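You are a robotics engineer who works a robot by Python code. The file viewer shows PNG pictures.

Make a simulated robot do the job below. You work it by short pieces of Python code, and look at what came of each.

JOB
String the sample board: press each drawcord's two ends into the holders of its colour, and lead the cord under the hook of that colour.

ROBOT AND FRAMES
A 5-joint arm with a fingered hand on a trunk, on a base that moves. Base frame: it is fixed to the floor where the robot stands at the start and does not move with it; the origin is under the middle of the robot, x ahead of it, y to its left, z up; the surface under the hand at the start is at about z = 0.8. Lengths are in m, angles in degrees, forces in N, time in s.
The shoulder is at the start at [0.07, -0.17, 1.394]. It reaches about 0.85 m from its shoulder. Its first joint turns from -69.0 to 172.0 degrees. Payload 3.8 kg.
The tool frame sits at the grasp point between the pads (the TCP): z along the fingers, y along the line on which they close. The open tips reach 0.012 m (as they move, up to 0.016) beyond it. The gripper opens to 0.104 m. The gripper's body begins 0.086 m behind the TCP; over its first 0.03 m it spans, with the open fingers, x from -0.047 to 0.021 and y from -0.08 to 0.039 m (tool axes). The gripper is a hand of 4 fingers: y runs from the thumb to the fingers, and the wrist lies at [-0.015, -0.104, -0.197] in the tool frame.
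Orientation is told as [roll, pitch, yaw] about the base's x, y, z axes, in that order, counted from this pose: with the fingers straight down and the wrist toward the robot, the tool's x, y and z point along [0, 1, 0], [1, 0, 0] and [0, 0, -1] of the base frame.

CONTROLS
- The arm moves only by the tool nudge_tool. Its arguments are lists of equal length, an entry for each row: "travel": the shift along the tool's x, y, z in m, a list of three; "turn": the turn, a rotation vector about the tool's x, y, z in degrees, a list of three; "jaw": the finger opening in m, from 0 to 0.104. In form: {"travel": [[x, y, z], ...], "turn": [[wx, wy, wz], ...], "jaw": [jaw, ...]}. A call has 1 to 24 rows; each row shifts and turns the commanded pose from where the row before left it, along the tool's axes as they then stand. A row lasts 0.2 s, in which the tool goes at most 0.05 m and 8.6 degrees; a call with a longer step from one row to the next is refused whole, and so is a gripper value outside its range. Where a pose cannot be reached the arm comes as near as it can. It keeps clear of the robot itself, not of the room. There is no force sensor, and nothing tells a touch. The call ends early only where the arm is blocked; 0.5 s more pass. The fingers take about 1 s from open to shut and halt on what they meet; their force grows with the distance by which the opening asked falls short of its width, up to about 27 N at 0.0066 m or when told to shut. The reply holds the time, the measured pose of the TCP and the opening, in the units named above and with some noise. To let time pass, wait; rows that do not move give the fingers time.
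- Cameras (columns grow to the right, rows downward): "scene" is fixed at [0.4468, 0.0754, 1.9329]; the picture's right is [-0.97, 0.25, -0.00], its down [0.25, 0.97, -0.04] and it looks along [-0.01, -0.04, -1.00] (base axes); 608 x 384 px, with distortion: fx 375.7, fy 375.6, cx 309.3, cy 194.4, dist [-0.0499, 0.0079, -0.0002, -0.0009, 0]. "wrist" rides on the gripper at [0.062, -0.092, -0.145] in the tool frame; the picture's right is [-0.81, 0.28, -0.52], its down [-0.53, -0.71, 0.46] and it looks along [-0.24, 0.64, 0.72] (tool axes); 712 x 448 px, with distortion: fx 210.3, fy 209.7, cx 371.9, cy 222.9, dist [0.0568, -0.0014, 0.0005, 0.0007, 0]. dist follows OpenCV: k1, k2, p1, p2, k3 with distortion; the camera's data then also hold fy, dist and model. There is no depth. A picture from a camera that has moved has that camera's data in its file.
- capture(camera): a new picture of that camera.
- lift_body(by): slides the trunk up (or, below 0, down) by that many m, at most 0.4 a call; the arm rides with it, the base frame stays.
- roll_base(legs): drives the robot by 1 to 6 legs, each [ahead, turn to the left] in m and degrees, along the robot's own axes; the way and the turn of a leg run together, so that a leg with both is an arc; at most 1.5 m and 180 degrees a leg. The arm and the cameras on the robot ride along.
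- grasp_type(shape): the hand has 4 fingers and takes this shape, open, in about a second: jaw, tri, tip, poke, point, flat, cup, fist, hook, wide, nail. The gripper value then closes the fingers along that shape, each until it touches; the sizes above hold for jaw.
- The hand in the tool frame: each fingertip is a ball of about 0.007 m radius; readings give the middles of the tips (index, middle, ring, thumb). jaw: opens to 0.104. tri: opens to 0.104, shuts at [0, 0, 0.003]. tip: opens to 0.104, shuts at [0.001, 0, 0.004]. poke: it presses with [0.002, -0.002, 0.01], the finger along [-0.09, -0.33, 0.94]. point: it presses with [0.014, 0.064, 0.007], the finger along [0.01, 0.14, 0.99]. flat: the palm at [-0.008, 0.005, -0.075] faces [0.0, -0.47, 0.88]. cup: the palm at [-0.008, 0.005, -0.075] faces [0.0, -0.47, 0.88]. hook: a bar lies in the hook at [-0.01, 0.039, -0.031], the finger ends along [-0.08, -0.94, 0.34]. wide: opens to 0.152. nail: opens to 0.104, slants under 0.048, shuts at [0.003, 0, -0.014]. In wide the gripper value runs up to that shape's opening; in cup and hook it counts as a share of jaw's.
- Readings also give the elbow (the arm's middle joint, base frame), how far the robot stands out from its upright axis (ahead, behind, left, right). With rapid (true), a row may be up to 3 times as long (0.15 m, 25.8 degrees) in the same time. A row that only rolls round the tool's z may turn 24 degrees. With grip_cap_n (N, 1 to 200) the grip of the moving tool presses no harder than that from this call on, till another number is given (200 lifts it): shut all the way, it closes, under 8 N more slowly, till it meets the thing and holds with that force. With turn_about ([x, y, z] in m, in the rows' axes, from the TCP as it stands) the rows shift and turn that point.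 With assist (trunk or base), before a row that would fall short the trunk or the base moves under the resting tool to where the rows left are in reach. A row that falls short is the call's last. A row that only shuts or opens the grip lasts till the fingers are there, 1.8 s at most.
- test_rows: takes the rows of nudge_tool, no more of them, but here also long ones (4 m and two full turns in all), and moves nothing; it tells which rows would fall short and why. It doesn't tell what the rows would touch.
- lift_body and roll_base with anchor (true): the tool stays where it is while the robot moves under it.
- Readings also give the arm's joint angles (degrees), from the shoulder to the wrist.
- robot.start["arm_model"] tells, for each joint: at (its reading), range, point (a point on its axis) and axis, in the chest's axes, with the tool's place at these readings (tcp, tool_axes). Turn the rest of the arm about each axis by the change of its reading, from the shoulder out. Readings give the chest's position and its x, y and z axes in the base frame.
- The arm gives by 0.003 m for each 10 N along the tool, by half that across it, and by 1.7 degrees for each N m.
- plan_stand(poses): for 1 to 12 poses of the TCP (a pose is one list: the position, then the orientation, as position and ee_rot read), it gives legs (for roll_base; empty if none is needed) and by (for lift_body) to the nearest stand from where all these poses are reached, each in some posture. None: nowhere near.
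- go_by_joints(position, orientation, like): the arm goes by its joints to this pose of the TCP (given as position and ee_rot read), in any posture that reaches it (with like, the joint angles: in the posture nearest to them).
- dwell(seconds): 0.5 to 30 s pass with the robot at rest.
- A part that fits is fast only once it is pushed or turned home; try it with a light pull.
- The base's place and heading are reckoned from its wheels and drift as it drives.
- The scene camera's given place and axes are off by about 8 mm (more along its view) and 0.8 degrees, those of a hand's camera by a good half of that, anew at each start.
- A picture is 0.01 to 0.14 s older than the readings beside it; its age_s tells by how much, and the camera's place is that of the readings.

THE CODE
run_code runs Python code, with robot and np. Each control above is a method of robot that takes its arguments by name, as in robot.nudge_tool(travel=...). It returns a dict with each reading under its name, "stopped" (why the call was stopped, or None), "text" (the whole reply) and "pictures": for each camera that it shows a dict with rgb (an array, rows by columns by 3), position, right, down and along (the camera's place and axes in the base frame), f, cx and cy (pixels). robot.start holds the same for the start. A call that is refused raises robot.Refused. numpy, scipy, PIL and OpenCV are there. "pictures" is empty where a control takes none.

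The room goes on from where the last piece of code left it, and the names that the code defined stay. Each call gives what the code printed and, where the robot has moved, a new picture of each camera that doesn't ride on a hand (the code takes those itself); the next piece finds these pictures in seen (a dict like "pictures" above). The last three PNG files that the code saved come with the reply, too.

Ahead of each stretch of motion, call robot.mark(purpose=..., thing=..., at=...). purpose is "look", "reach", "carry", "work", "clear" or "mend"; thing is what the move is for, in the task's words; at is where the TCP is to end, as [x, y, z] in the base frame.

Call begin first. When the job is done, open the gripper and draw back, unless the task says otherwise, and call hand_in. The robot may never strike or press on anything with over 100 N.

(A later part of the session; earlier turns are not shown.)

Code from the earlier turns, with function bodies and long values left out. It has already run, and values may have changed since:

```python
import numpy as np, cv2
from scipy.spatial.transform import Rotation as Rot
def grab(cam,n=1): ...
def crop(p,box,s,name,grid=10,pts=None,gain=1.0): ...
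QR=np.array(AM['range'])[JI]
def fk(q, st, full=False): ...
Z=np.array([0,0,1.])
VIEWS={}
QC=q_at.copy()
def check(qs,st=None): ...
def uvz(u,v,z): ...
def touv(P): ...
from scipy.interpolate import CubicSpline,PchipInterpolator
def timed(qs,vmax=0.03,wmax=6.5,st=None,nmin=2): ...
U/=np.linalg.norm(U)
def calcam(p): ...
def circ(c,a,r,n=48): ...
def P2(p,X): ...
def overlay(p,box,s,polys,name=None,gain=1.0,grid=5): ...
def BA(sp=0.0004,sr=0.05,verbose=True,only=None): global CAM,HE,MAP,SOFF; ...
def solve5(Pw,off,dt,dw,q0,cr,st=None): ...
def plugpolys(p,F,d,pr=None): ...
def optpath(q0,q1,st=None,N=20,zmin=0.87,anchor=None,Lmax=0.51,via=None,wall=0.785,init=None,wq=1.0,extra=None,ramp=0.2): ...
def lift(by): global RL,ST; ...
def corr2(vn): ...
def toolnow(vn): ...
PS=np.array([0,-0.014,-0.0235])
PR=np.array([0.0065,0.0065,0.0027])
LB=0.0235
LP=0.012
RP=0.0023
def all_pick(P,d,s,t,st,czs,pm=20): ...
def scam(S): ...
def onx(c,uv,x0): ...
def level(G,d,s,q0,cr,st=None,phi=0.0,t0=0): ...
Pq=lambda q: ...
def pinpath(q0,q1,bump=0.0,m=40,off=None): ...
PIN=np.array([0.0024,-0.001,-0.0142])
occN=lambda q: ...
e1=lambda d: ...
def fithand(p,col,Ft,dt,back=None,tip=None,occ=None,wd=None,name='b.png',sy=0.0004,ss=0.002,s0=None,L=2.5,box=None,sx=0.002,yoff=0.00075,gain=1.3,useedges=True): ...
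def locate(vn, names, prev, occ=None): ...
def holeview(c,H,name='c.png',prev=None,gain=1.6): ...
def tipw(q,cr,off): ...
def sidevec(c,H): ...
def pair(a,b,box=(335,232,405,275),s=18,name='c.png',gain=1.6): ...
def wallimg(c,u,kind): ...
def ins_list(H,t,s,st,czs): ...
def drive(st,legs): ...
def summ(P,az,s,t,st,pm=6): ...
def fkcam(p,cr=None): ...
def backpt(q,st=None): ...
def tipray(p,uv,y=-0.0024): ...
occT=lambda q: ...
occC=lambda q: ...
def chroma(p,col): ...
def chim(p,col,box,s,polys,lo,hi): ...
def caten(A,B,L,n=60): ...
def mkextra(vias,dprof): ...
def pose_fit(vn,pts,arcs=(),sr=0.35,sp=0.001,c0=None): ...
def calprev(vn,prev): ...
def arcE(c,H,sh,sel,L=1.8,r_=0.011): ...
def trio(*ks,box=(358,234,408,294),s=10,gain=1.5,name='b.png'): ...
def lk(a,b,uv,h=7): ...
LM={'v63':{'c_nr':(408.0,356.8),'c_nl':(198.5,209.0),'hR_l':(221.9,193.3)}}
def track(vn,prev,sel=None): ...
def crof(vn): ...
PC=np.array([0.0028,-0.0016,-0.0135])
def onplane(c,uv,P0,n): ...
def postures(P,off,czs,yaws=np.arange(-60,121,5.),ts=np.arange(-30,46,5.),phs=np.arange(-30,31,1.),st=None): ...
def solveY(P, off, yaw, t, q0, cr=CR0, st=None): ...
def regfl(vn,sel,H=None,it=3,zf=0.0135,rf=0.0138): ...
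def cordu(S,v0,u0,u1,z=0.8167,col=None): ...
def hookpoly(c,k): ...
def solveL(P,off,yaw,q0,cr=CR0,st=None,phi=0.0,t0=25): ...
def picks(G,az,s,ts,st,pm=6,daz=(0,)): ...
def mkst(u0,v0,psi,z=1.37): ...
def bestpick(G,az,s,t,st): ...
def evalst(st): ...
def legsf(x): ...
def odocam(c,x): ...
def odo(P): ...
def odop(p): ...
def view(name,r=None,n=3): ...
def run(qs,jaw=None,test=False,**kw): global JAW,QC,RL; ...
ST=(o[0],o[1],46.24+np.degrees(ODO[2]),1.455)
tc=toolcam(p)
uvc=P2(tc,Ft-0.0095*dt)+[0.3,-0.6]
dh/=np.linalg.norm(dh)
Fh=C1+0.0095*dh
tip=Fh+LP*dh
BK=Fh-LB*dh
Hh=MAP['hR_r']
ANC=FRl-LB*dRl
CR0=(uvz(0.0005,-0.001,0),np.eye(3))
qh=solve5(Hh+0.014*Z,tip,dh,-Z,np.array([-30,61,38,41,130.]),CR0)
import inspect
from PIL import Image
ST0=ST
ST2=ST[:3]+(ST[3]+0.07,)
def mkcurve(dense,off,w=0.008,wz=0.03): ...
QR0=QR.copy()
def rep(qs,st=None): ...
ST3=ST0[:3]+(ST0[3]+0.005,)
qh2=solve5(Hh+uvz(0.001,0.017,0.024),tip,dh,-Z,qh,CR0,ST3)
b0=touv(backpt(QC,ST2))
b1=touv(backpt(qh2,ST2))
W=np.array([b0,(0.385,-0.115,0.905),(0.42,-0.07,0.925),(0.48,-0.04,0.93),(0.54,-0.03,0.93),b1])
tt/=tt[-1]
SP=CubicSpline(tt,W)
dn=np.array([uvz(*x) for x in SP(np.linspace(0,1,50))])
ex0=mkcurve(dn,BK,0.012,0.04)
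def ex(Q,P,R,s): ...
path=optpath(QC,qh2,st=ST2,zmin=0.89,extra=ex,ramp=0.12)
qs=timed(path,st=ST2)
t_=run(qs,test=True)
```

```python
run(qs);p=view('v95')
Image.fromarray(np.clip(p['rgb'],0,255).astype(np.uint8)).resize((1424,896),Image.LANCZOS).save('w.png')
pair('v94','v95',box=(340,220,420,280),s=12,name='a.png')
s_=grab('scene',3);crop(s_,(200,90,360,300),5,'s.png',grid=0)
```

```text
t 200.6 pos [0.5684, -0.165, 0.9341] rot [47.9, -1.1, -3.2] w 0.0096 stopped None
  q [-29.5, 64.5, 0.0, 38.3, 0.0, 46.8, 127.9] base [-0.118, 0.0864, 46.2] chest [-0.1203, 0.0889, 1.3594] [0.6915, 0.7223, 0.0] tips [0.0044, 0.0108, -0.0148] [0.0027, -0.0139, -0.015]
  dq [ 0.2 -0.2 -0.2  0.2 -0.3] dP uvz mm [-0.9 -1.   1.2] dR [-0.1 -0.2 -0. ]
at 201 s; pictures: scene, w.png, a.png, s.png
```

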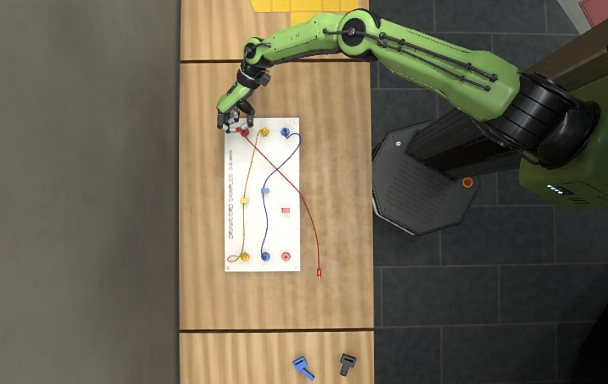

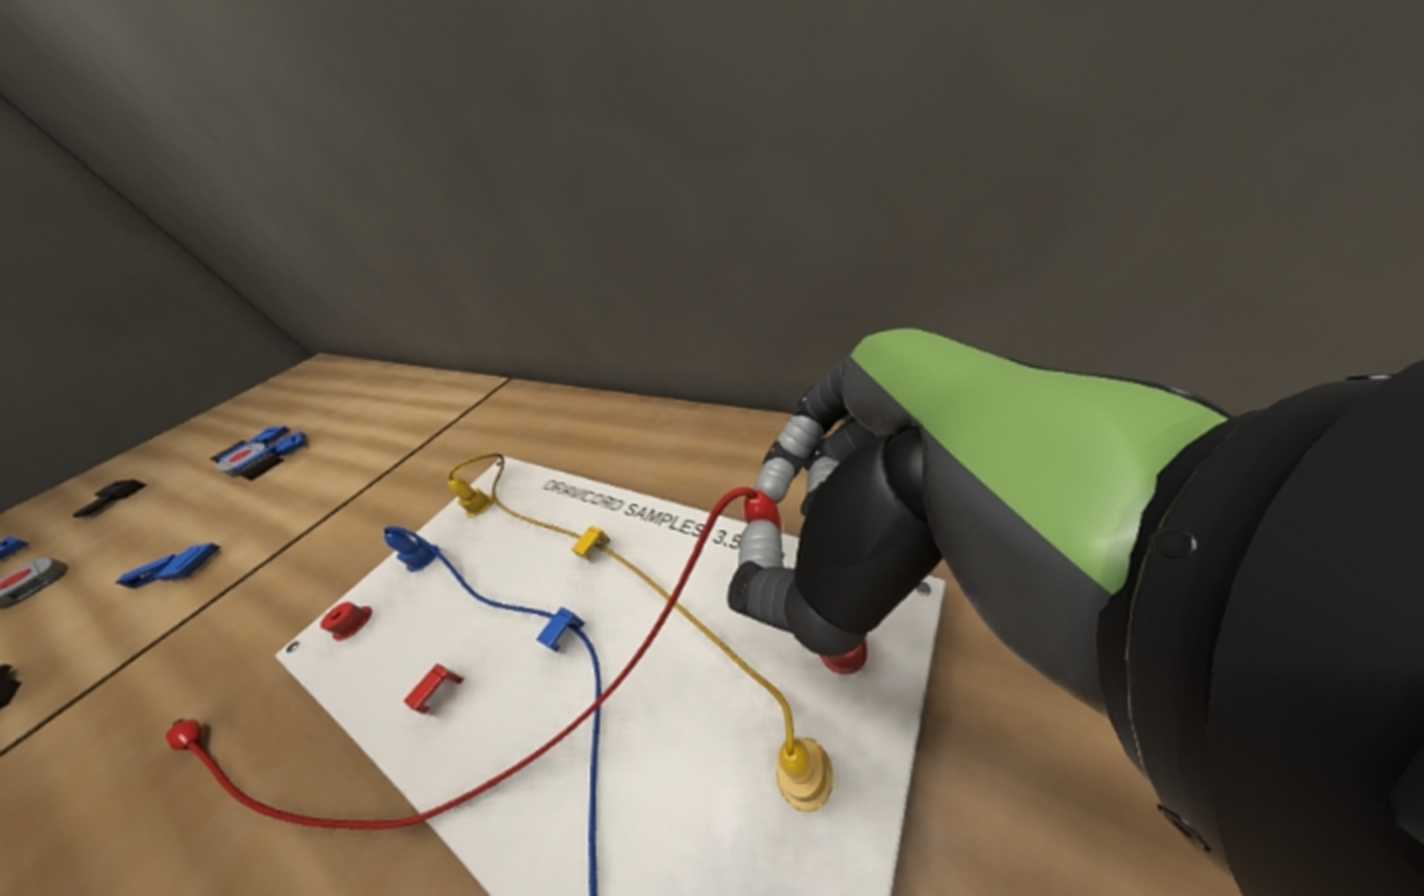

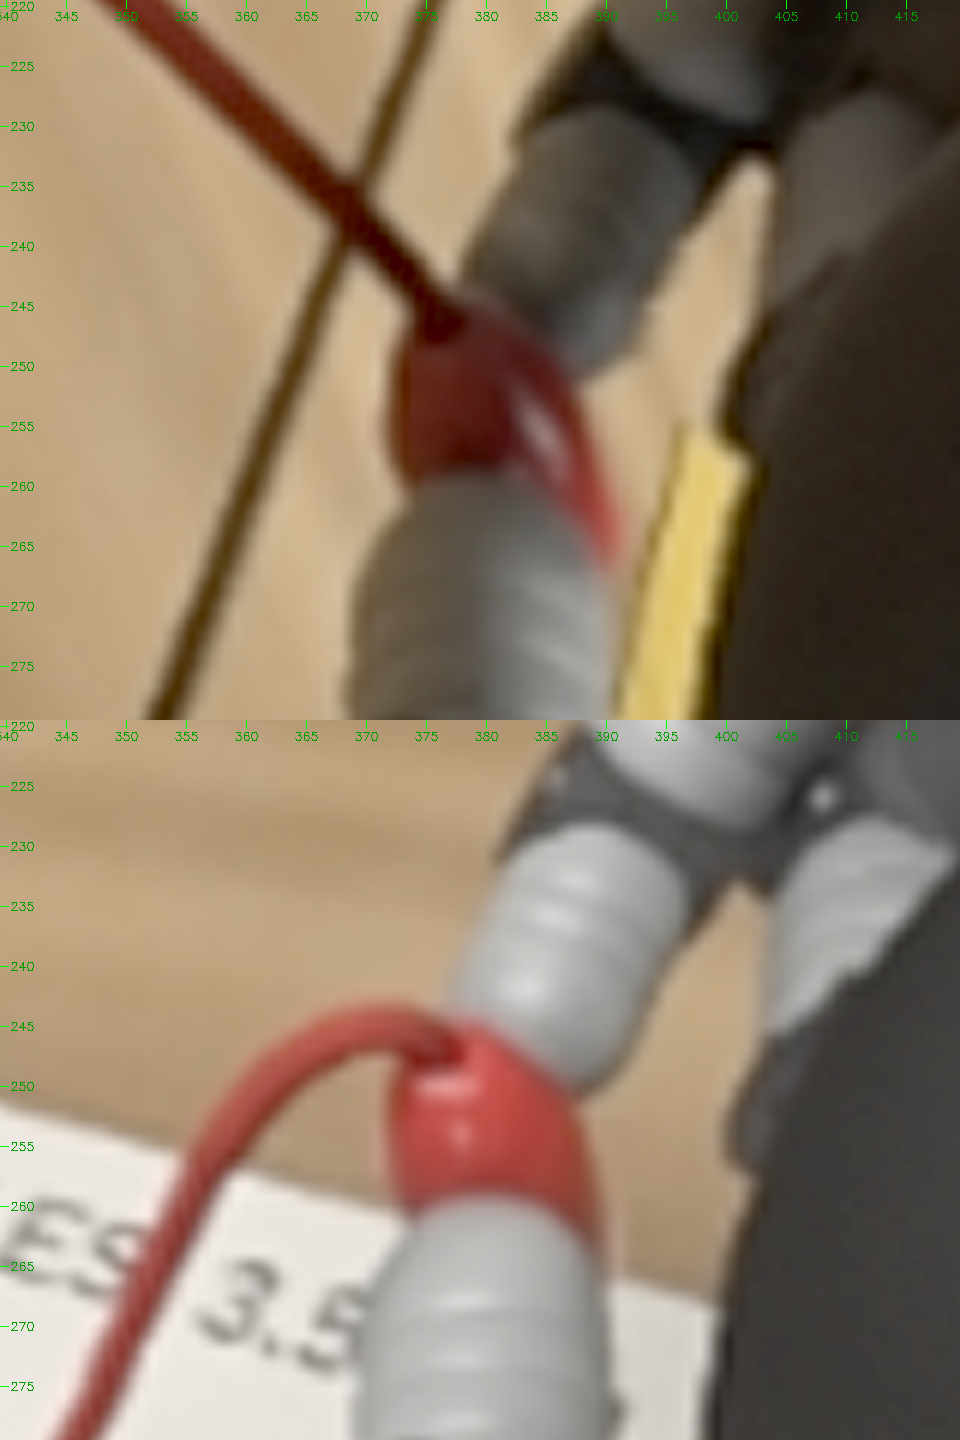

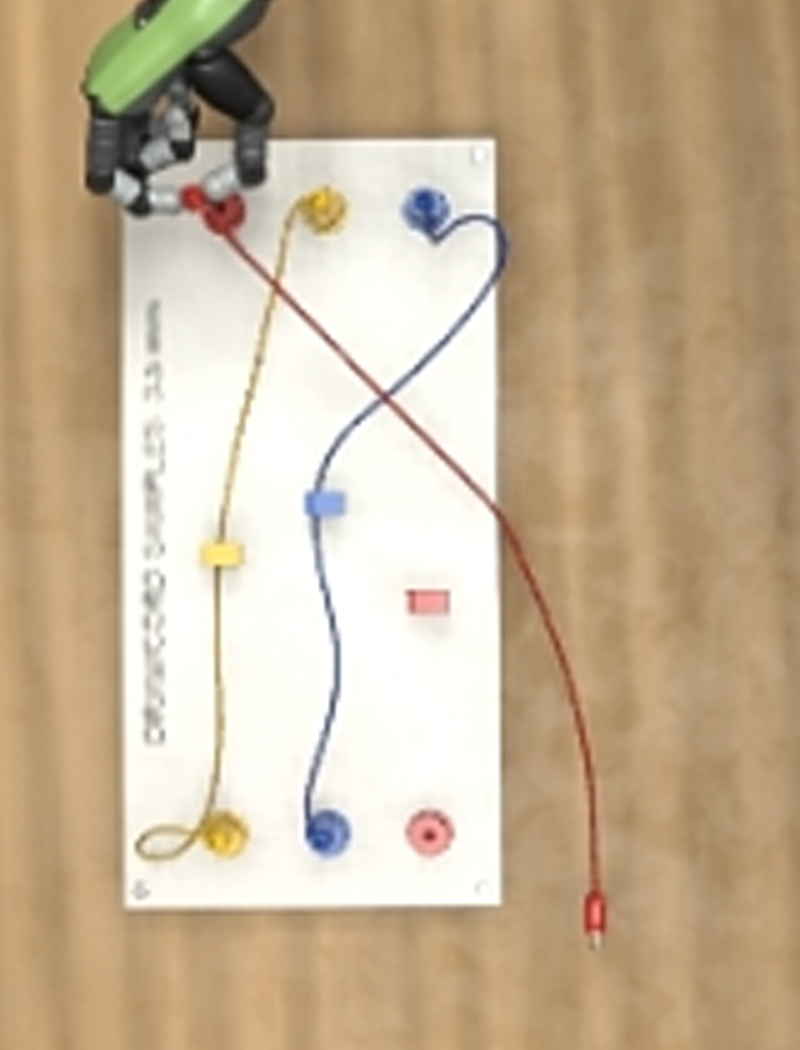

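```python
def lmtiles(vn,names,c=None,h=12,s=14,name='c.png',gain=1.0,extra=None):
    c=c or calcam(VIEWS[vn]);T=[]
    for n in names:
        uv=P2(c,MAP[n]);X,Y=uv.round().astype(int);b=(X-h,Y-h,X+h,Y+h)
        im=overlay(VIEWS[vn],b,s,[P2(c,circ(MAP[n],Z,0.011))] if n[0]=='h' else [],gain=gain)
        cv2.circle(im,tuple(((uv-b[:2]+0.5)*s).astype(int).tolist()),3,(255,0,255),-1);cv2.putText(im,n,(40,50),0,0.6,(255,0,255),2);T.append(im);print(n,uv.round(2))
    while len(T)%3:T.append(T[0]*0)
    Image.fromarray(np.vstack([np.hstack(T[i:i+3]) for i in range(0,len(T),3)])).save(name)
lmtiles('v95',['c_nl','c_fl','c_fr','hR_l','hR_r','hY_r','sc_fr','sc_fl'],h=16,s=14)
print(uvc,PC,PIN,{k:touv(v).round(4) for k,v in MAP.items()})
```

```text
c_nl [131.48 331.16]
c_fl [248.75 229.06]
c_fr [470.32 292.07]
hR_l [163.15 310.33]
hR_r [417.21 321.39]
hY_r [396.45 386.99]
sc_fr [458.97 296.1 ]
sc_fl [247.75 233.01]
[381.1438 258.2494] [ 0.0028 -0.0016 -0.0135] [ 0.0024 -0.001  -0.0142] {'Bl_back': array([0.6973, 0.4093, 0.8094]), 'Bl_tip': array([0.6978, 0.4466, 0.8083]), 'Br_back': array([ 0.6918, -0.12  ,  0.8092]), 'Br_tip': array([ 0.6921, -0.1556,  0.8081]), 'Yl_back': array([0.7553, 0.3979, 0.8097]), 'Yl_tip': array([0.7568, 0.4356, 0.8071]), 'Yr_back': array([ 0.7541, -0.1321,  0.8094]), 'Yr_tip': array([ 0.7549, -0.1664,  0.8083]), 'c_fl': array([0.6584, 0.3774, 0.8143]), 'c_fr': array([ 0.6568, -0.0914,  0.8143]), 'c_nl': array([0.4291, 0.3774, 0.8143]), 'c_nr': array([ 0.4285, -0.0916,  0.8143]), 'hB_l': array([0.5338, 0.3331, 0.8304]), 'hB_r': array([ 0.4709, -0.0474,  0.8305]), 'hR_l': array([0.4716, 0.3329, 0.8305]), 'hR_r': array([ 0.595 , -0.0471,  0.8304]), 'hY_l': array([0.5957, 0.3329, 0.8305]), 'hY_r': array([ 0.533 , -0.0471,  0.8304]), 'sc_fl': array([0.6483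, 0.368 , 0.814 ]), 'sc_fr': array([ 0.6463, -0.0806,  0.8161])}
at 201 s; pictures: c.png
```

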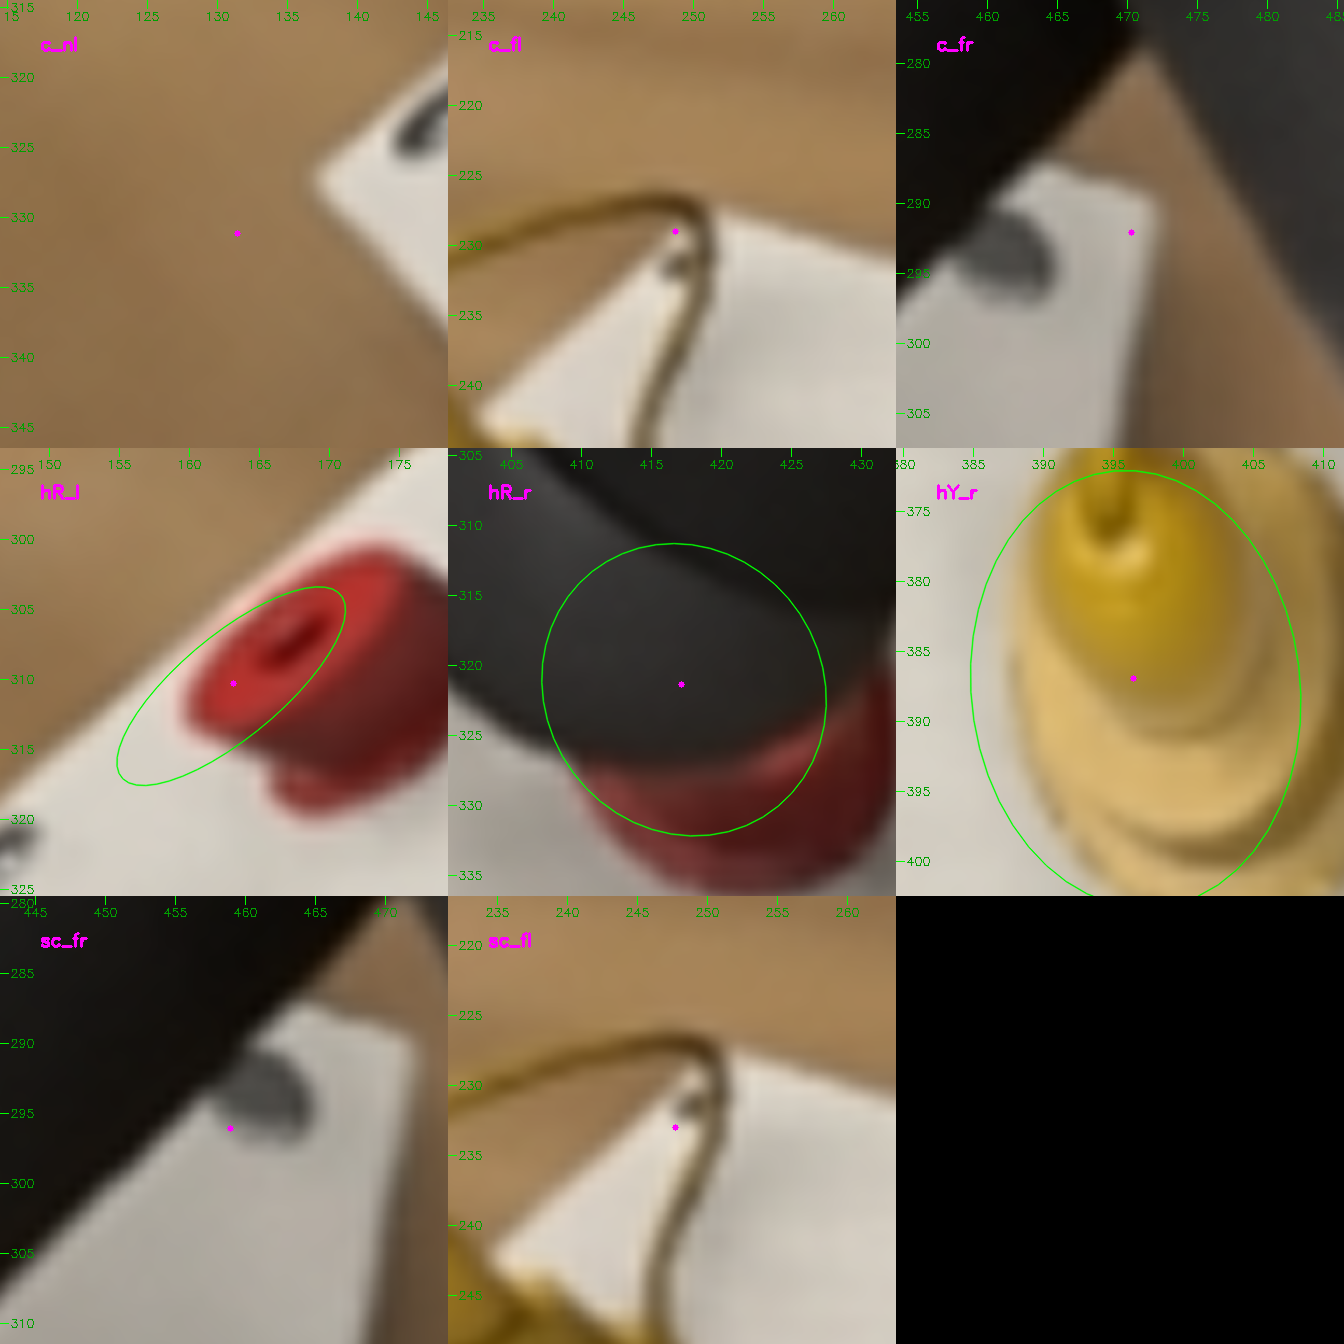

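```python
LM['v95']={'c_nl':(136.6,327.3),'c_fl':(250.4,227.2),'c_fr':(472.2,289.9),'hR_l':(167.5,307.5)}
pts=[(MAP[n],np.array(uv),0.4) for n,uv in LM['v95'].items()]
c=pose_fit('v95',pts,sr=0.6,sp=0.002)
HY=MAP['hY_r']
A=overlay(c,(375,355,425,415),14,[P2(c,circ(HY,Z,0.011)),P2(c,circ(HY-0.0135*Z,Z,0.0138)),plugpolys(c,HY,-Z)[0]])
B=overlay(c,(395,295,445,355),14,[P2(c,circ(Hh,Z,0.011)),P2(c,circ(Hh-0.0135*Z,Z,0.0138))])
Image.fromarray(np.hstack([A,B])).save('c.png')
cr=crof('v95');print(touv(cr[0])*1000,np.degrees(Rot.from_matrix(cr[1]).as_rotvec()))
trio('v93','v94','v95')
```

```text
rot [-0.57 -0.34  0.04] shift [-0.29  0.49  0.24] res [-0.   0.8  1.1 -0.4 -0.3 -0.  -0.4 -0.5]
[-2.4531 -0.0795 -0.7896] [0.1982 0.512  0.2783]
at 201 s; pictures: c.png, b.png
```

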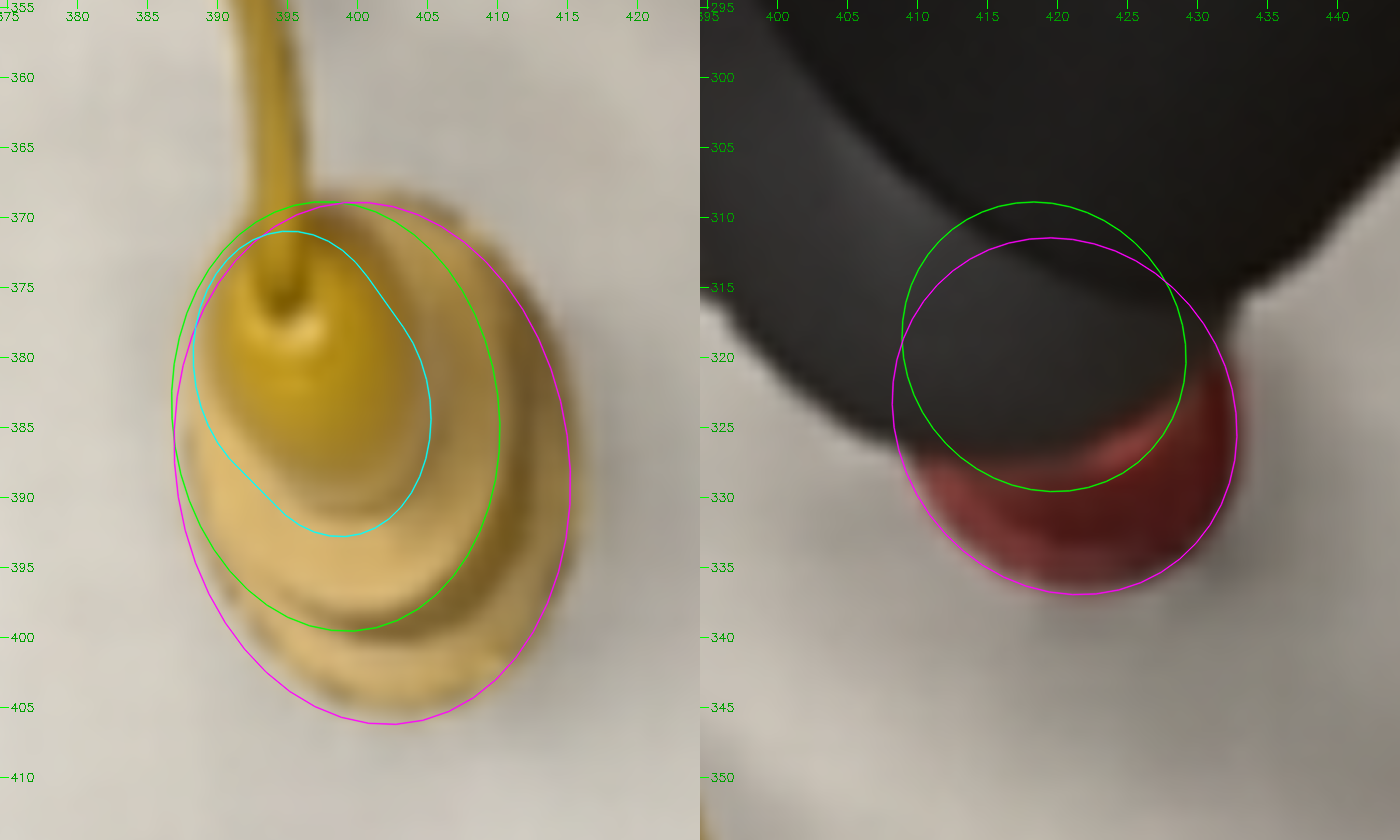

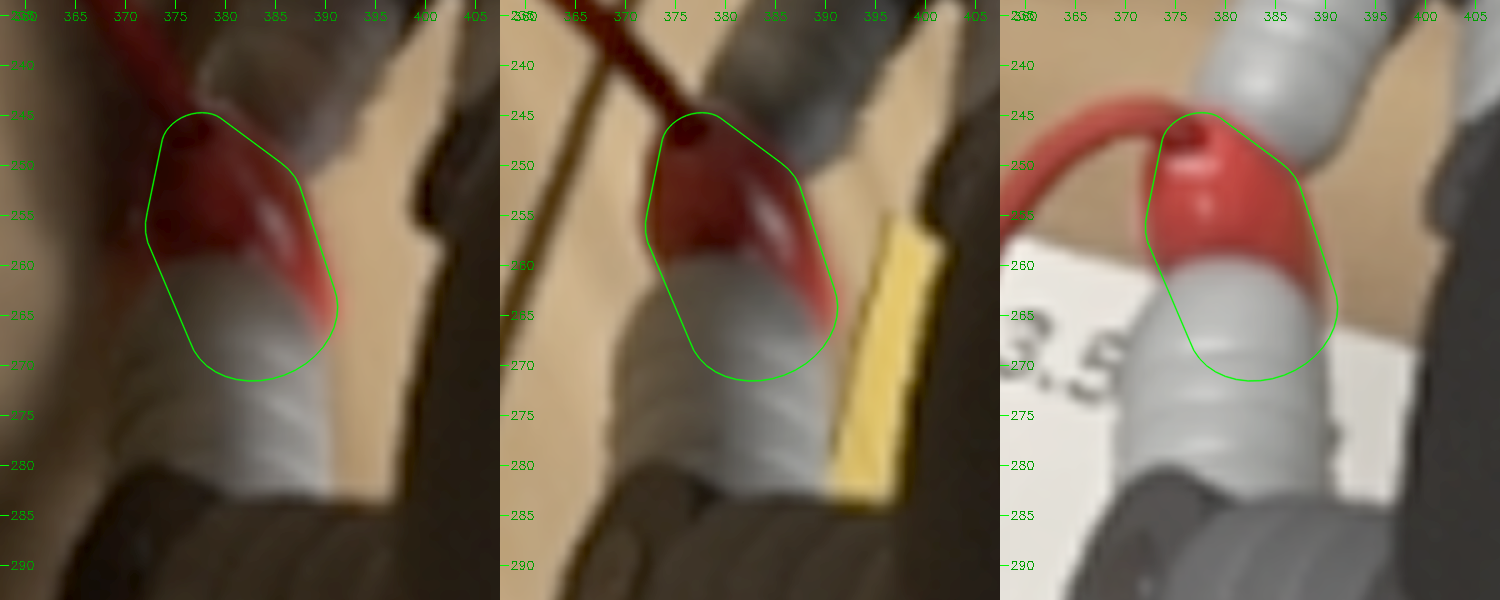

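```python
robot.mark(purpose='carry',thing="red drawcord's right end",at=[float(x) for x in fk(qh2,ST3)[0]])
lift(-0.065);p=view('v96',n=5)
Image.fromarray(np.clip(p['rgb'],0,255).astype(np.uint8)).resize((1424,896),Image.LANCZOS).save('w.png')
c=fkcam(p,cr)
lmtiles('v96',['c_nl','c_fl','c_fr','hR_l','hR_r','hY_r'],c=c,h=16,s=14)
trio('v94','v95','v96')
```

```text
t 201.9 pos [0.5696, -0.1667, 0.8683] rot [47.9, -1.1, -3.2] w 0.009 stopped None
  q [-29.6, 64.5, 0.0, 38.3, 0.0, 46.7, 127.9] base [-0.118, 0.0864, 46.2] chest [-0.1197, 0.0874, 1.2943] [0.6916, 0.7223, 0.0001] tips [0.0033, 0.0111, -0.0131] [0.0032, -0.0138, -0.0149]
c_nl [ 87.97 311.62]
c_fl [230.25 205.78]
c_fr [475.06 258.48]
hR_l [123.23 287.86]
hR_r [410.54 290.05]
hY_r [382.35 364.48]
at 202 s; pictures: scene, w.png, c.png, b.png
```

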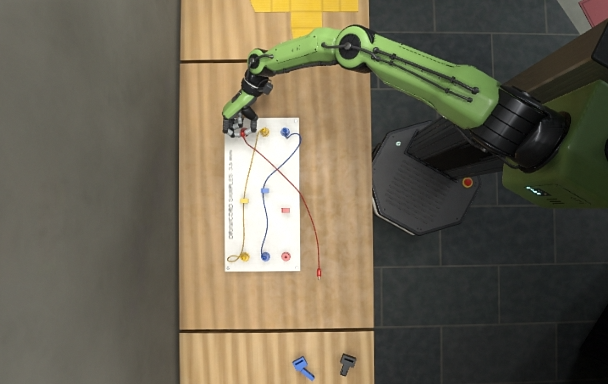

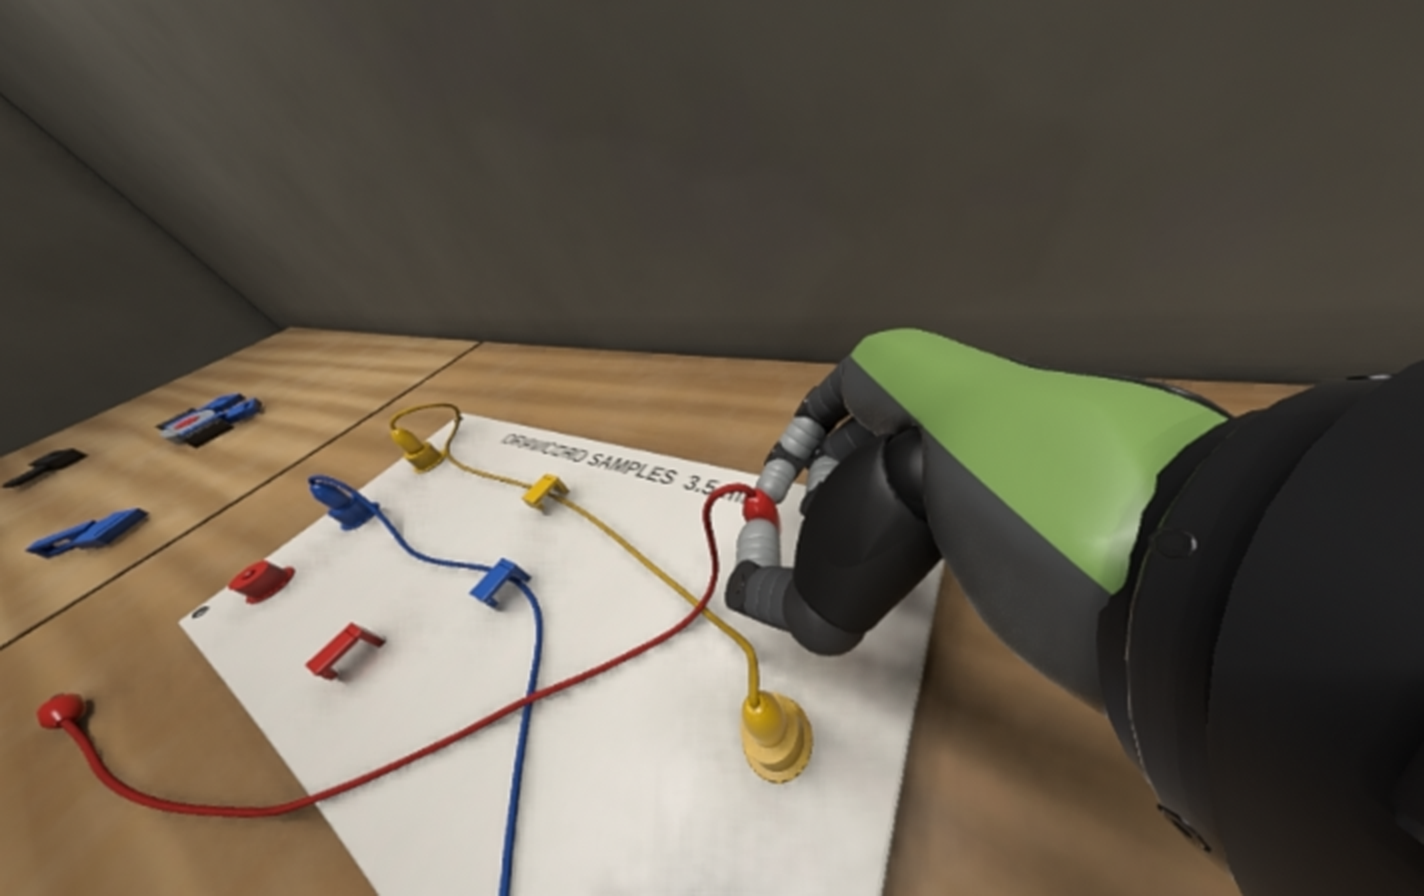

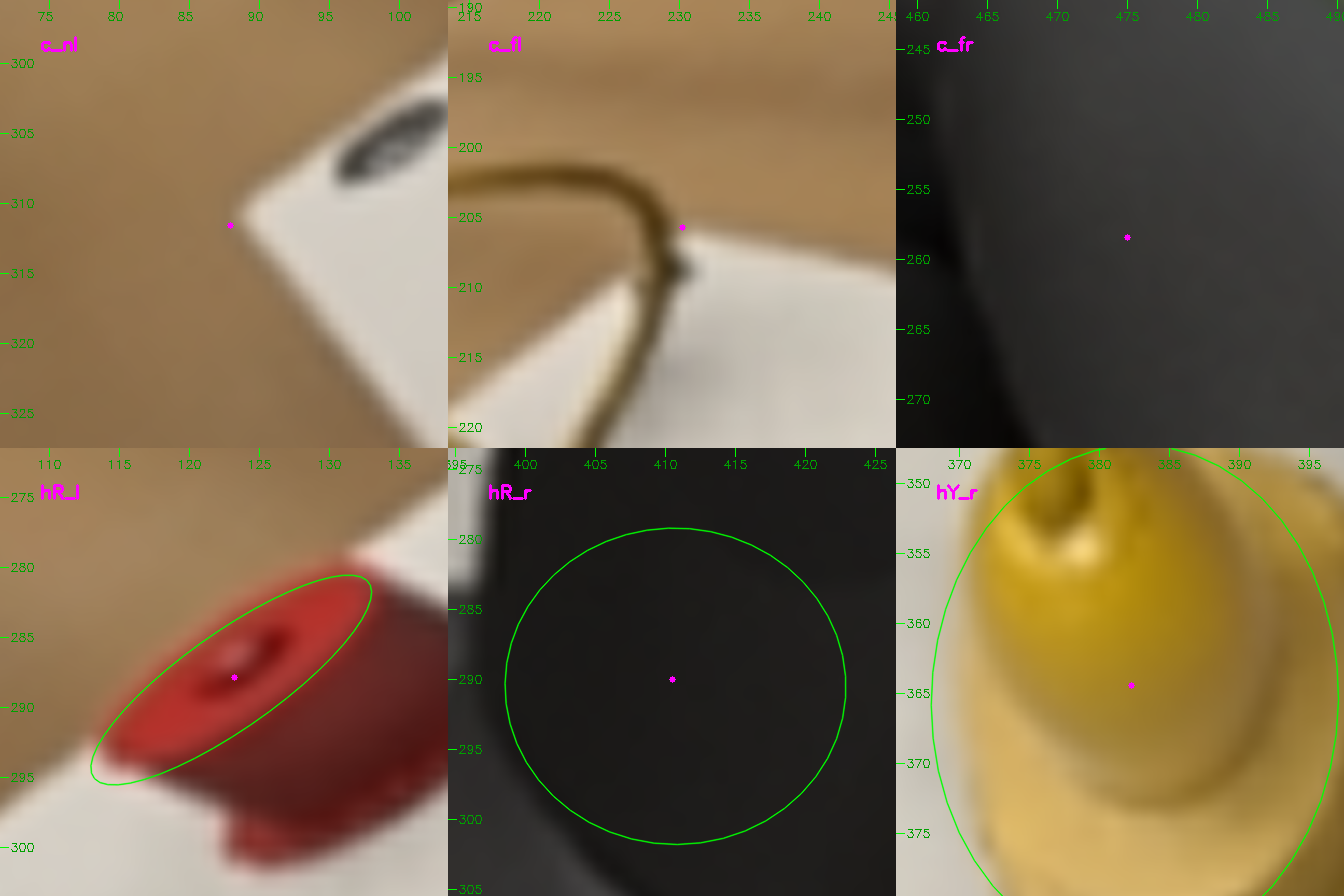

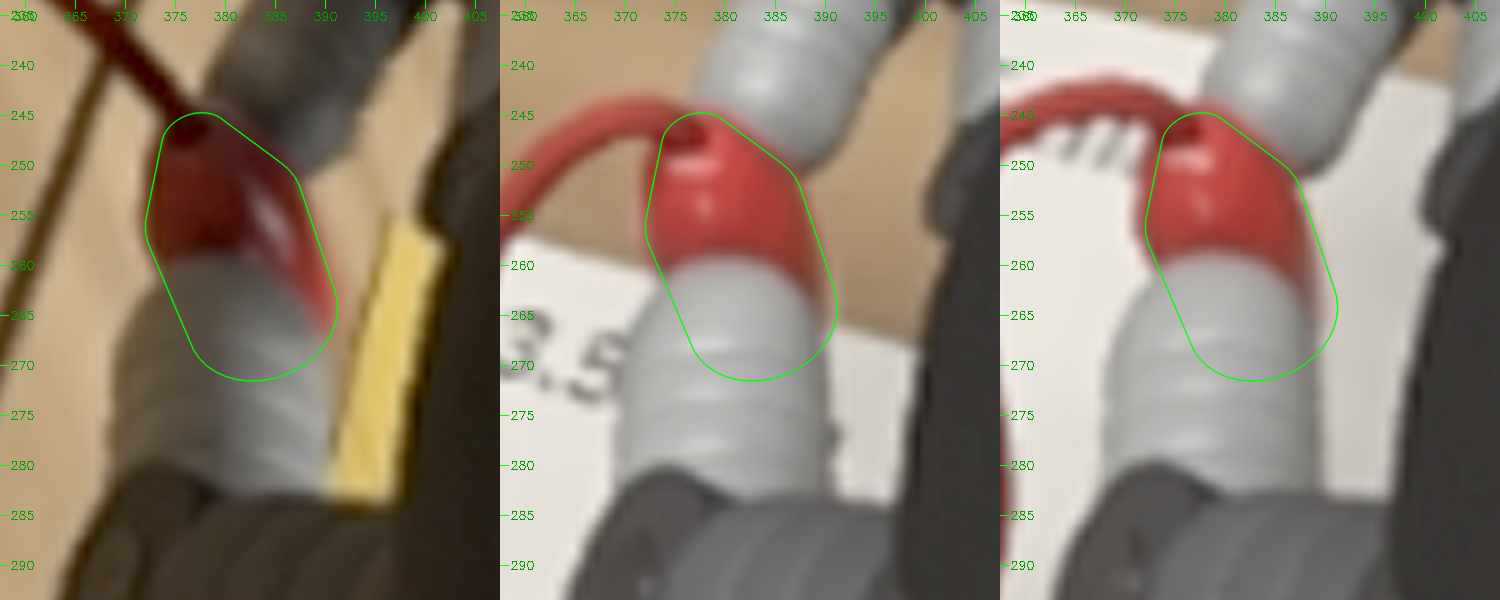

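```python
LM['v96']={'c_nl':(88.3,311.0),'c_fl':(230.6,206.1),'hR_l':(123.9,286.8)}
pts=[(MAP[n],np.array(uv),0.5) for n,uv in LM['v96'].items()]
c=fkcam(p,cr);c0=c
for i in range(2):
    E=arcE(c,HY-0.0135*Z,[0,0],lambda Q:(Q[:,1]>Q[:,1].mean()-4)|(Q[:,0]>Q[:,0].mean()+8),L=3.0 if i==0 else 1.5,r_=0.0138)
    c=pose_fit('v96',pts,[(HY-0.0135*Z,0.0138,E,1.5)],c0=c0,sr=0.4,sp=0.0015)
A=overlay(c,(360,335,415,400),13,[P2(c,circ(HY,Z,0.011)),P2(c,circ(HY-0.0135*Z,Z,0.0138)),plugpolys(c,HY,-Z)[0]]+[[e,e+0.1] for e in E])
Image.fromarray(np.hstack([A,crop(c,(360,335,415,400),13,None,grid=5)])).save('c.png')
cr6=crof('v96');print(touv(cr6[0])*1000,np.degrees(Rot.from_matrix(cr6[1]).as_rotvec()))
Image.fromarray(np.hstack([crop(VIEWS[k],(366,238,396,274),16,None,grid=5,gain=g) for k,g in (('v94',1.8),('v95',1),('v96',1))])).save('a.png')
print(PS,PR)
```

```text
rot [ 0.11  0.03 -0.02] shift [-1.58  0.94 -0.69] res [ 0.3  0.1  0.3 -1.3 -0.2  0.9  0.1  0.1  0.   0.1  0.1  0.1  0.   0.1 -0.1  0.1  0.2  0.3  0.1  0.2  0.2  0.1 -0.1 -0.1 -0.  -0.  -0.1 -0.1 -0.1  0.4  0.4  0.1 -0.1 -0.2 -0.1 -0.2 -0.1 -0.2 -0.1
 -0.3 -0.1 -0.4 -0.2 -0.1 -0.2 -0.3 -0.4 -0.2 -0.3 -0.3 -0.2 -0.4 -0.4 -0.2 -0.1  0.5  0.3  0.2  0.1  0.4  0.5  0.3 -0.1 -0.2 -0.3 -0.2 -0.1 -0.2  0.1  0.   0.1  0.1  0.  -0.  -0.  -0.1  0.1 -0.1
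 -0.1 -0.2 -0.2 -0.2 -0.2 -0.7 -0.5 -0.4 -0.3 -0.1 -0.2 -0.2 -0.3 -0.2 -0.1 -0.  -0.1 -0.1  0.2  0.  -0.1 -0.  -0.  -0.1  0.1 -0.1  0.1  0.1]
rot [ 0.12  0.02 -0.01] shift [-1.58  1.01 -0.88] res [ 0.2  0.1  0.4 -1.3 -0.2  0.8  0.1  0.   0.   0.1  0.1  0.   0.1 -0.1  0.2  0.3  0.2  0.2  0.3  0.1 -0.1 -0.  -0.  -0.  -0.  -0.1 -0.1  0.3  0.2  0.1 -0.1 -0.1 -0.  -0.1 -0.  -0.1  0.  -0.2 -0.1
 -0.2 -0.1 -0.  -0.1 -0.2 -0.4 -0.1 -0.1 -0.2 -0.1 -0.2 -0.3 -0.2 -0.1 -0.  -0.3 -0.3 -0.2 -0.2 -0.2 -0.1  0.  -0.  -0.1 -0.2 -0.2 -0.  -0.1  0.   0.1  0.1  0.2  0.1  0.1 -0.   0.  -0.   0.1 -0.1
 -0.1 -0.1 -0.2 -0.1 -0.3 -0.6 -0.6 -0.5 -0.4 -0.3 -0.2 -0.2 -0.3 -0.3 -0.2 -0.2 -0.  -0.2 -0.1  0.1 -0.  -0.1 -0.  -0.1  0.  -0.1  0.   0.2]
[-3.7082  0.9734 -1.467 ] [0.2039 0.3978 0.2437]
[ 0.     -0.014  -0.0235] [0.0065 0.0065 0.0027]
at 202 s; pictures: c.png, a.png
```

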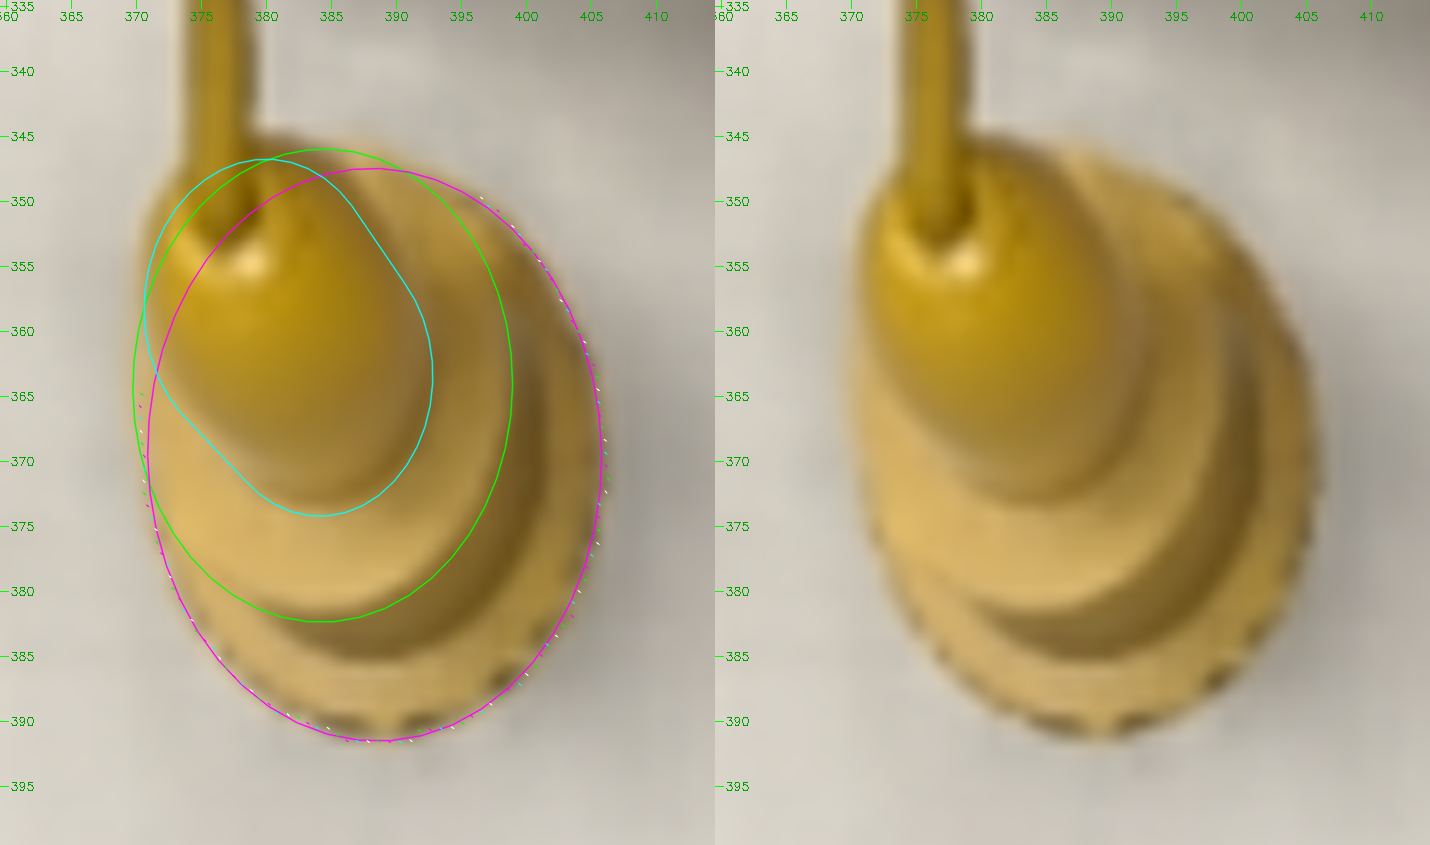

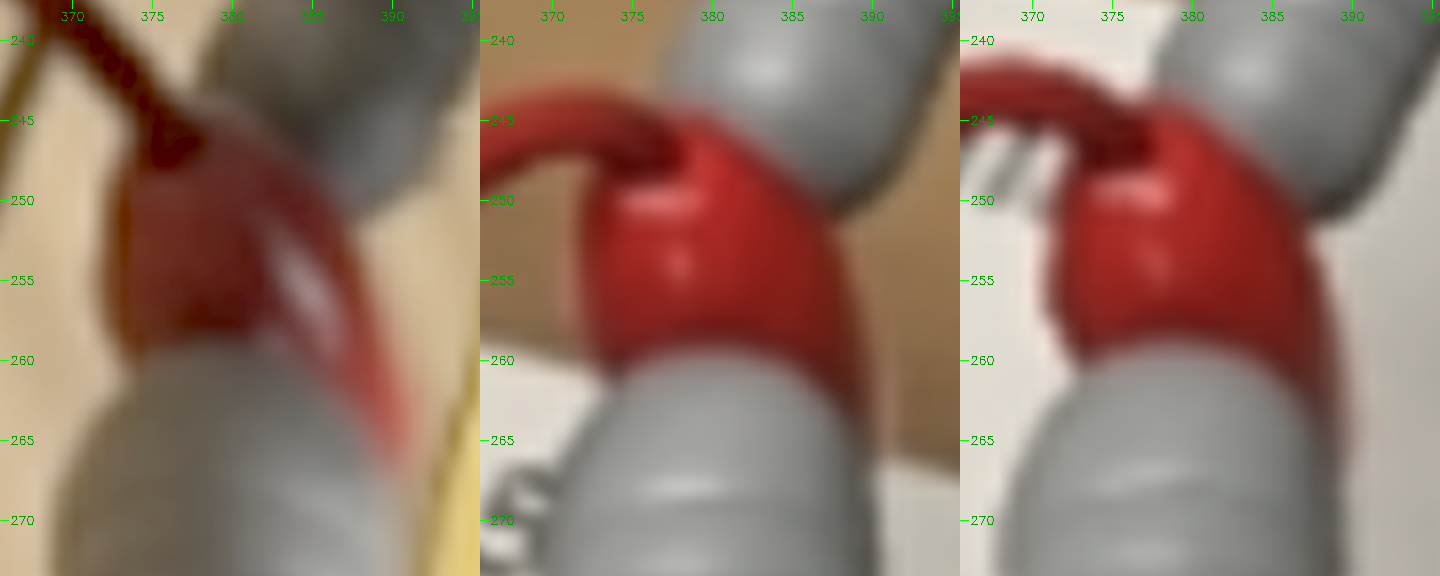

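```python
from scipy.ndimage import map_coordinates
def edgex(vn,y,x0,side,ch=1):
    I=VIEWS[vn]['f32'][...,ch].astype(float);xs=np.arange(x0-3,x0+3.01,0.1);g=map_coordinates(I,[xs*0+y,xs],order=3)
    d_=np.gradient(g)*side;i=d_.argmax();w=np.clip(d_-0.5*d_[i],0,None);return xs@w/w.sum()
for y in (250,252,254,256,258):print('L',y,[round(edgex(v,y,372,-1),2) for v in ('v94','v95','v96')])
for y,x0 in ((253,388),(255,388.5),(257,389),(259,389.5),(261,390),(263,390.5),(265,390.5)):print('R',y,[round(edgex(v,y,x0,1),2) for v in ('v94','v95','v96')])
poly=plugpolys(tc,Fh,dh)[0]
def polyx(poly,y):
    A=poly;B=np.roll(poly,-1,0);m=(A[:,1]-y)*(B[:,1]-y)<0;x=A[m,0]+(y-A[m,1])/(B[m,1]-A[m,1])*(B[m,0]-A[m,0]);return x.min().round(2),x.max().round(2)
print([(y,polyx(poly,y)) for y in (254,256,258,255,257,259,261,263,265)])
print(P2(tc,Fh-LB*dh),P2(tc,Fh),P2(tc,tip),Fh,dh,RP)
```

```text
L 250 [np.float64(371.76), np.float64(371.78), np.float64(371.25)]
L 252 [np.float64(371.67), np.float64(371.59), np.float64(371.12)]
L 254 [np.float64(371.52), np.float64(371.62), np.float64(370.86)]
L 256 [np.float64(371.51), np.float64(371.71), np.float64(370.76)]
L 258 [np.float64(371.79), np.float64(372.12), np.float64(371.54)]
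R 253 [np.float64(388.21), np.float64(388.15), np.float64(387.54)]
R 255 [np.float64(388.61), np.float64(388.53), np.float64(388.33)]
R 257 [np.float64(389.34), np.float64(389.17), np.float64(388.77)]
R 259 [np.float64(389.81), np.float64(389.55), np.float64(389.22)]
R 261 [np.float64(390.35), np.float64(389.96), np.float64(389.53)]
R 263 [np.float64(391.09), np.float64(390.12), np.float64(389.61)]
R 265 [np.float64(391.13), np.float64(390.33), np.float64(389.84)]
[(254, (np.float64(372.38), np.float64(388.11))), (256, (np.float64(372.06), np.float64(388.78))), (258, (np.float64(372.38), np.float64(389.46))), (255, (np.float64(372.18), np.float64(388.45))), (257, (np.float64(372.12), np.float64(389.12))), (259, (np.float64(372.81), np.float64(389.8))), (261, (np.float64(373.66), np.float64(390.47))), (263, (np.float64(374.51), np.float64(391.12))), (265, (np.float64(375.37), np.float64(391.21)))]
[377.0427 247.4876] [383.6903 264.9326] [386.6688 272.7507] [-0.0059 -0.0013 -0.0044] [-0.7433 -0.015   0.6687] 0.0023
at 202 s; pictures: none, as the robot has not moved
```

```python
Fh0,dh0,tip0=Fh.copy(),dh.copy(),tip.copy()
e1=np.array([0.669,0,0.743])
Fh=Fh0+0.00085*e1+[0,0.0001,0];dh=dh0+np.radians(1.4)*e1;dh/=np.linalg.norm(dh);tip=Fh+LP*dh;BK=Fh-LB*dh
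print(P2(tc,Fh-LB*dh),P2(tc,Fh),P2(tc,tip),tip)
cr=cr6;A=tipw(QC,cr,tip);print(touv(A-Hh)*1000)
B=Hh+0.008*Z
P_=[A+(B-A)*np.array([a,a,b]) for a,b in ((0.3,0.1),(0.7,0.35),(0.95,0.7),(1,1))]
q=QC;o=[]
for i,x in enumerate(P_):q=solve5(x,tip,dh,-Z,q,cr);o.append(q)
qs=np.array(o);print(qs.round(1));print(check(qs).round(3))
robot.mark(purpose='carry',thing="red drawcord's right end",at=[float(x) for x in fk(qs[-1],ST)[0]])
run(qs);p=view('v97',n=5)
def regY(vn,prev,cr,names=None):
    p=VIEWS[vn];c0=fkcam(p,cr);c=c0
    LM[vn]={n:lk(prev,vn,uv) for n,uv in LM[prev].items()}
    pts=[(MAP[n],np.array(uv),0.5) for n,uv in LM[vn].items()]
    for i in range(2):
        E=arcE(c,HY-0.0135*Z,[0,0],lambda Q:(Q[:,1]>Q[:,1].mean()-4)|(Q[:,0]>Q[:,0].mean()+8),L=2.5 if i==0 else 1.5,r_=0.0138)
        import io,contextlib
        with contextlib.redirect_stdout(io.StringIO()) as f: c=pose_fit(vn,pts,[(HY-0.0135*Z,0.0138,E,1.5)],c0=c0,sr=0.4,sp=0.0015)
    print(f.getvalue()[:110])
    P,R=toolnow(vn);print('tip-hole',(1000*touv(P+R@tip-Hh)).round(2),'axis',touv(R@dh).round(3));return c
c=regY('v97','v96',cr)
X,Y=P2(c,HY).round().astype(int);b=(X-25,Y-25,X+30,Y+35)
Image.fromarray(np.hstack([overlay(c,b,13,[P2(c,circ(HY,Z,0.011)),P2(c,circ(HY-0.0135*Z,Z,0.0138))]),overlay(c,(360,240,415,300),13,[P2(c,circ(Hh,Z,0.011)),P2(c,circ(Hh-0.0135*Z,Z,0.0138)),P2(c,circ(Hh,Z,0.0042))]+plugpolys(tc,Fh,dh))])).save('c.png')
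Image.fromarray(np.clip(p['rgb'],0,255).astype(np.uint8)).resize((1424,896),Image.LANCZOS).save('w.png')
trio('v95','v96','v97')
```

```text
[376.744  247.3684] [382.7663 264.738 ] [385.4603 272.5091] [-0.014  -0.0014  0.0045]
[-3.3995 20.1373 22.5288]
[[-30.3  64.9  38.4  46.2 127.2]
 [-29.7  64.2  36.8  46.3 127.2]
 [-29.   63.4  35.8  45.8 127.1]
 [-28.6  62.8  35.7  45.1 127. ]]
[[ 0.596 -0.028  0.866  0.654  0.853  0.291  1.154  0.52   0.989]
 [ 0.598 -0.036  0.863  0.654  0.849  0.289  1.15   0.517  0.985]
 [ 0.599 -0.041  0.858  0.655  0.844  0.287  1.146  0.514  0.98 ]
 [ 0.599 -0.042  0.853  0.655  0.84   0.286  1.143  0.511  0.976]]
t 203.2 pos [0.5671, -0.1846, 0.8526] rot [46.5, -1.0, -7.2] w 0.009 stopped None
  q [-28.6, 62.6, 0.0, 35.7, 0.0, 44.9, 127.0] base [-0.118, 0.0864, 46.2] chest [-0.1194, 0.0871, 1.2942] [0.6915, 0.7223, 0.0001] tips [0.0033, 0.0111, -0.0131] [0.0032, -0.0138, -0.0149]
  dq [-0.  -0.2  0.  -0.2  0. ] dP uvz mm [-1.1 -0.5 -0.6] dR [ 0.1  0.3 -0.3]
rot [ 2.01 -0.32 -4.61] shift [-10.82   2.4    8.25] res [ 29.4 -48.4  28.9 -11.5 -54.1  68.5  -0.7  -0.8  -0.
tip-hole [-3.74  2.05 20.13] axis [ 0.066 -0.029 -0.997]
at 203 s; pictures: scene, c.png, w.png, b.png
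```

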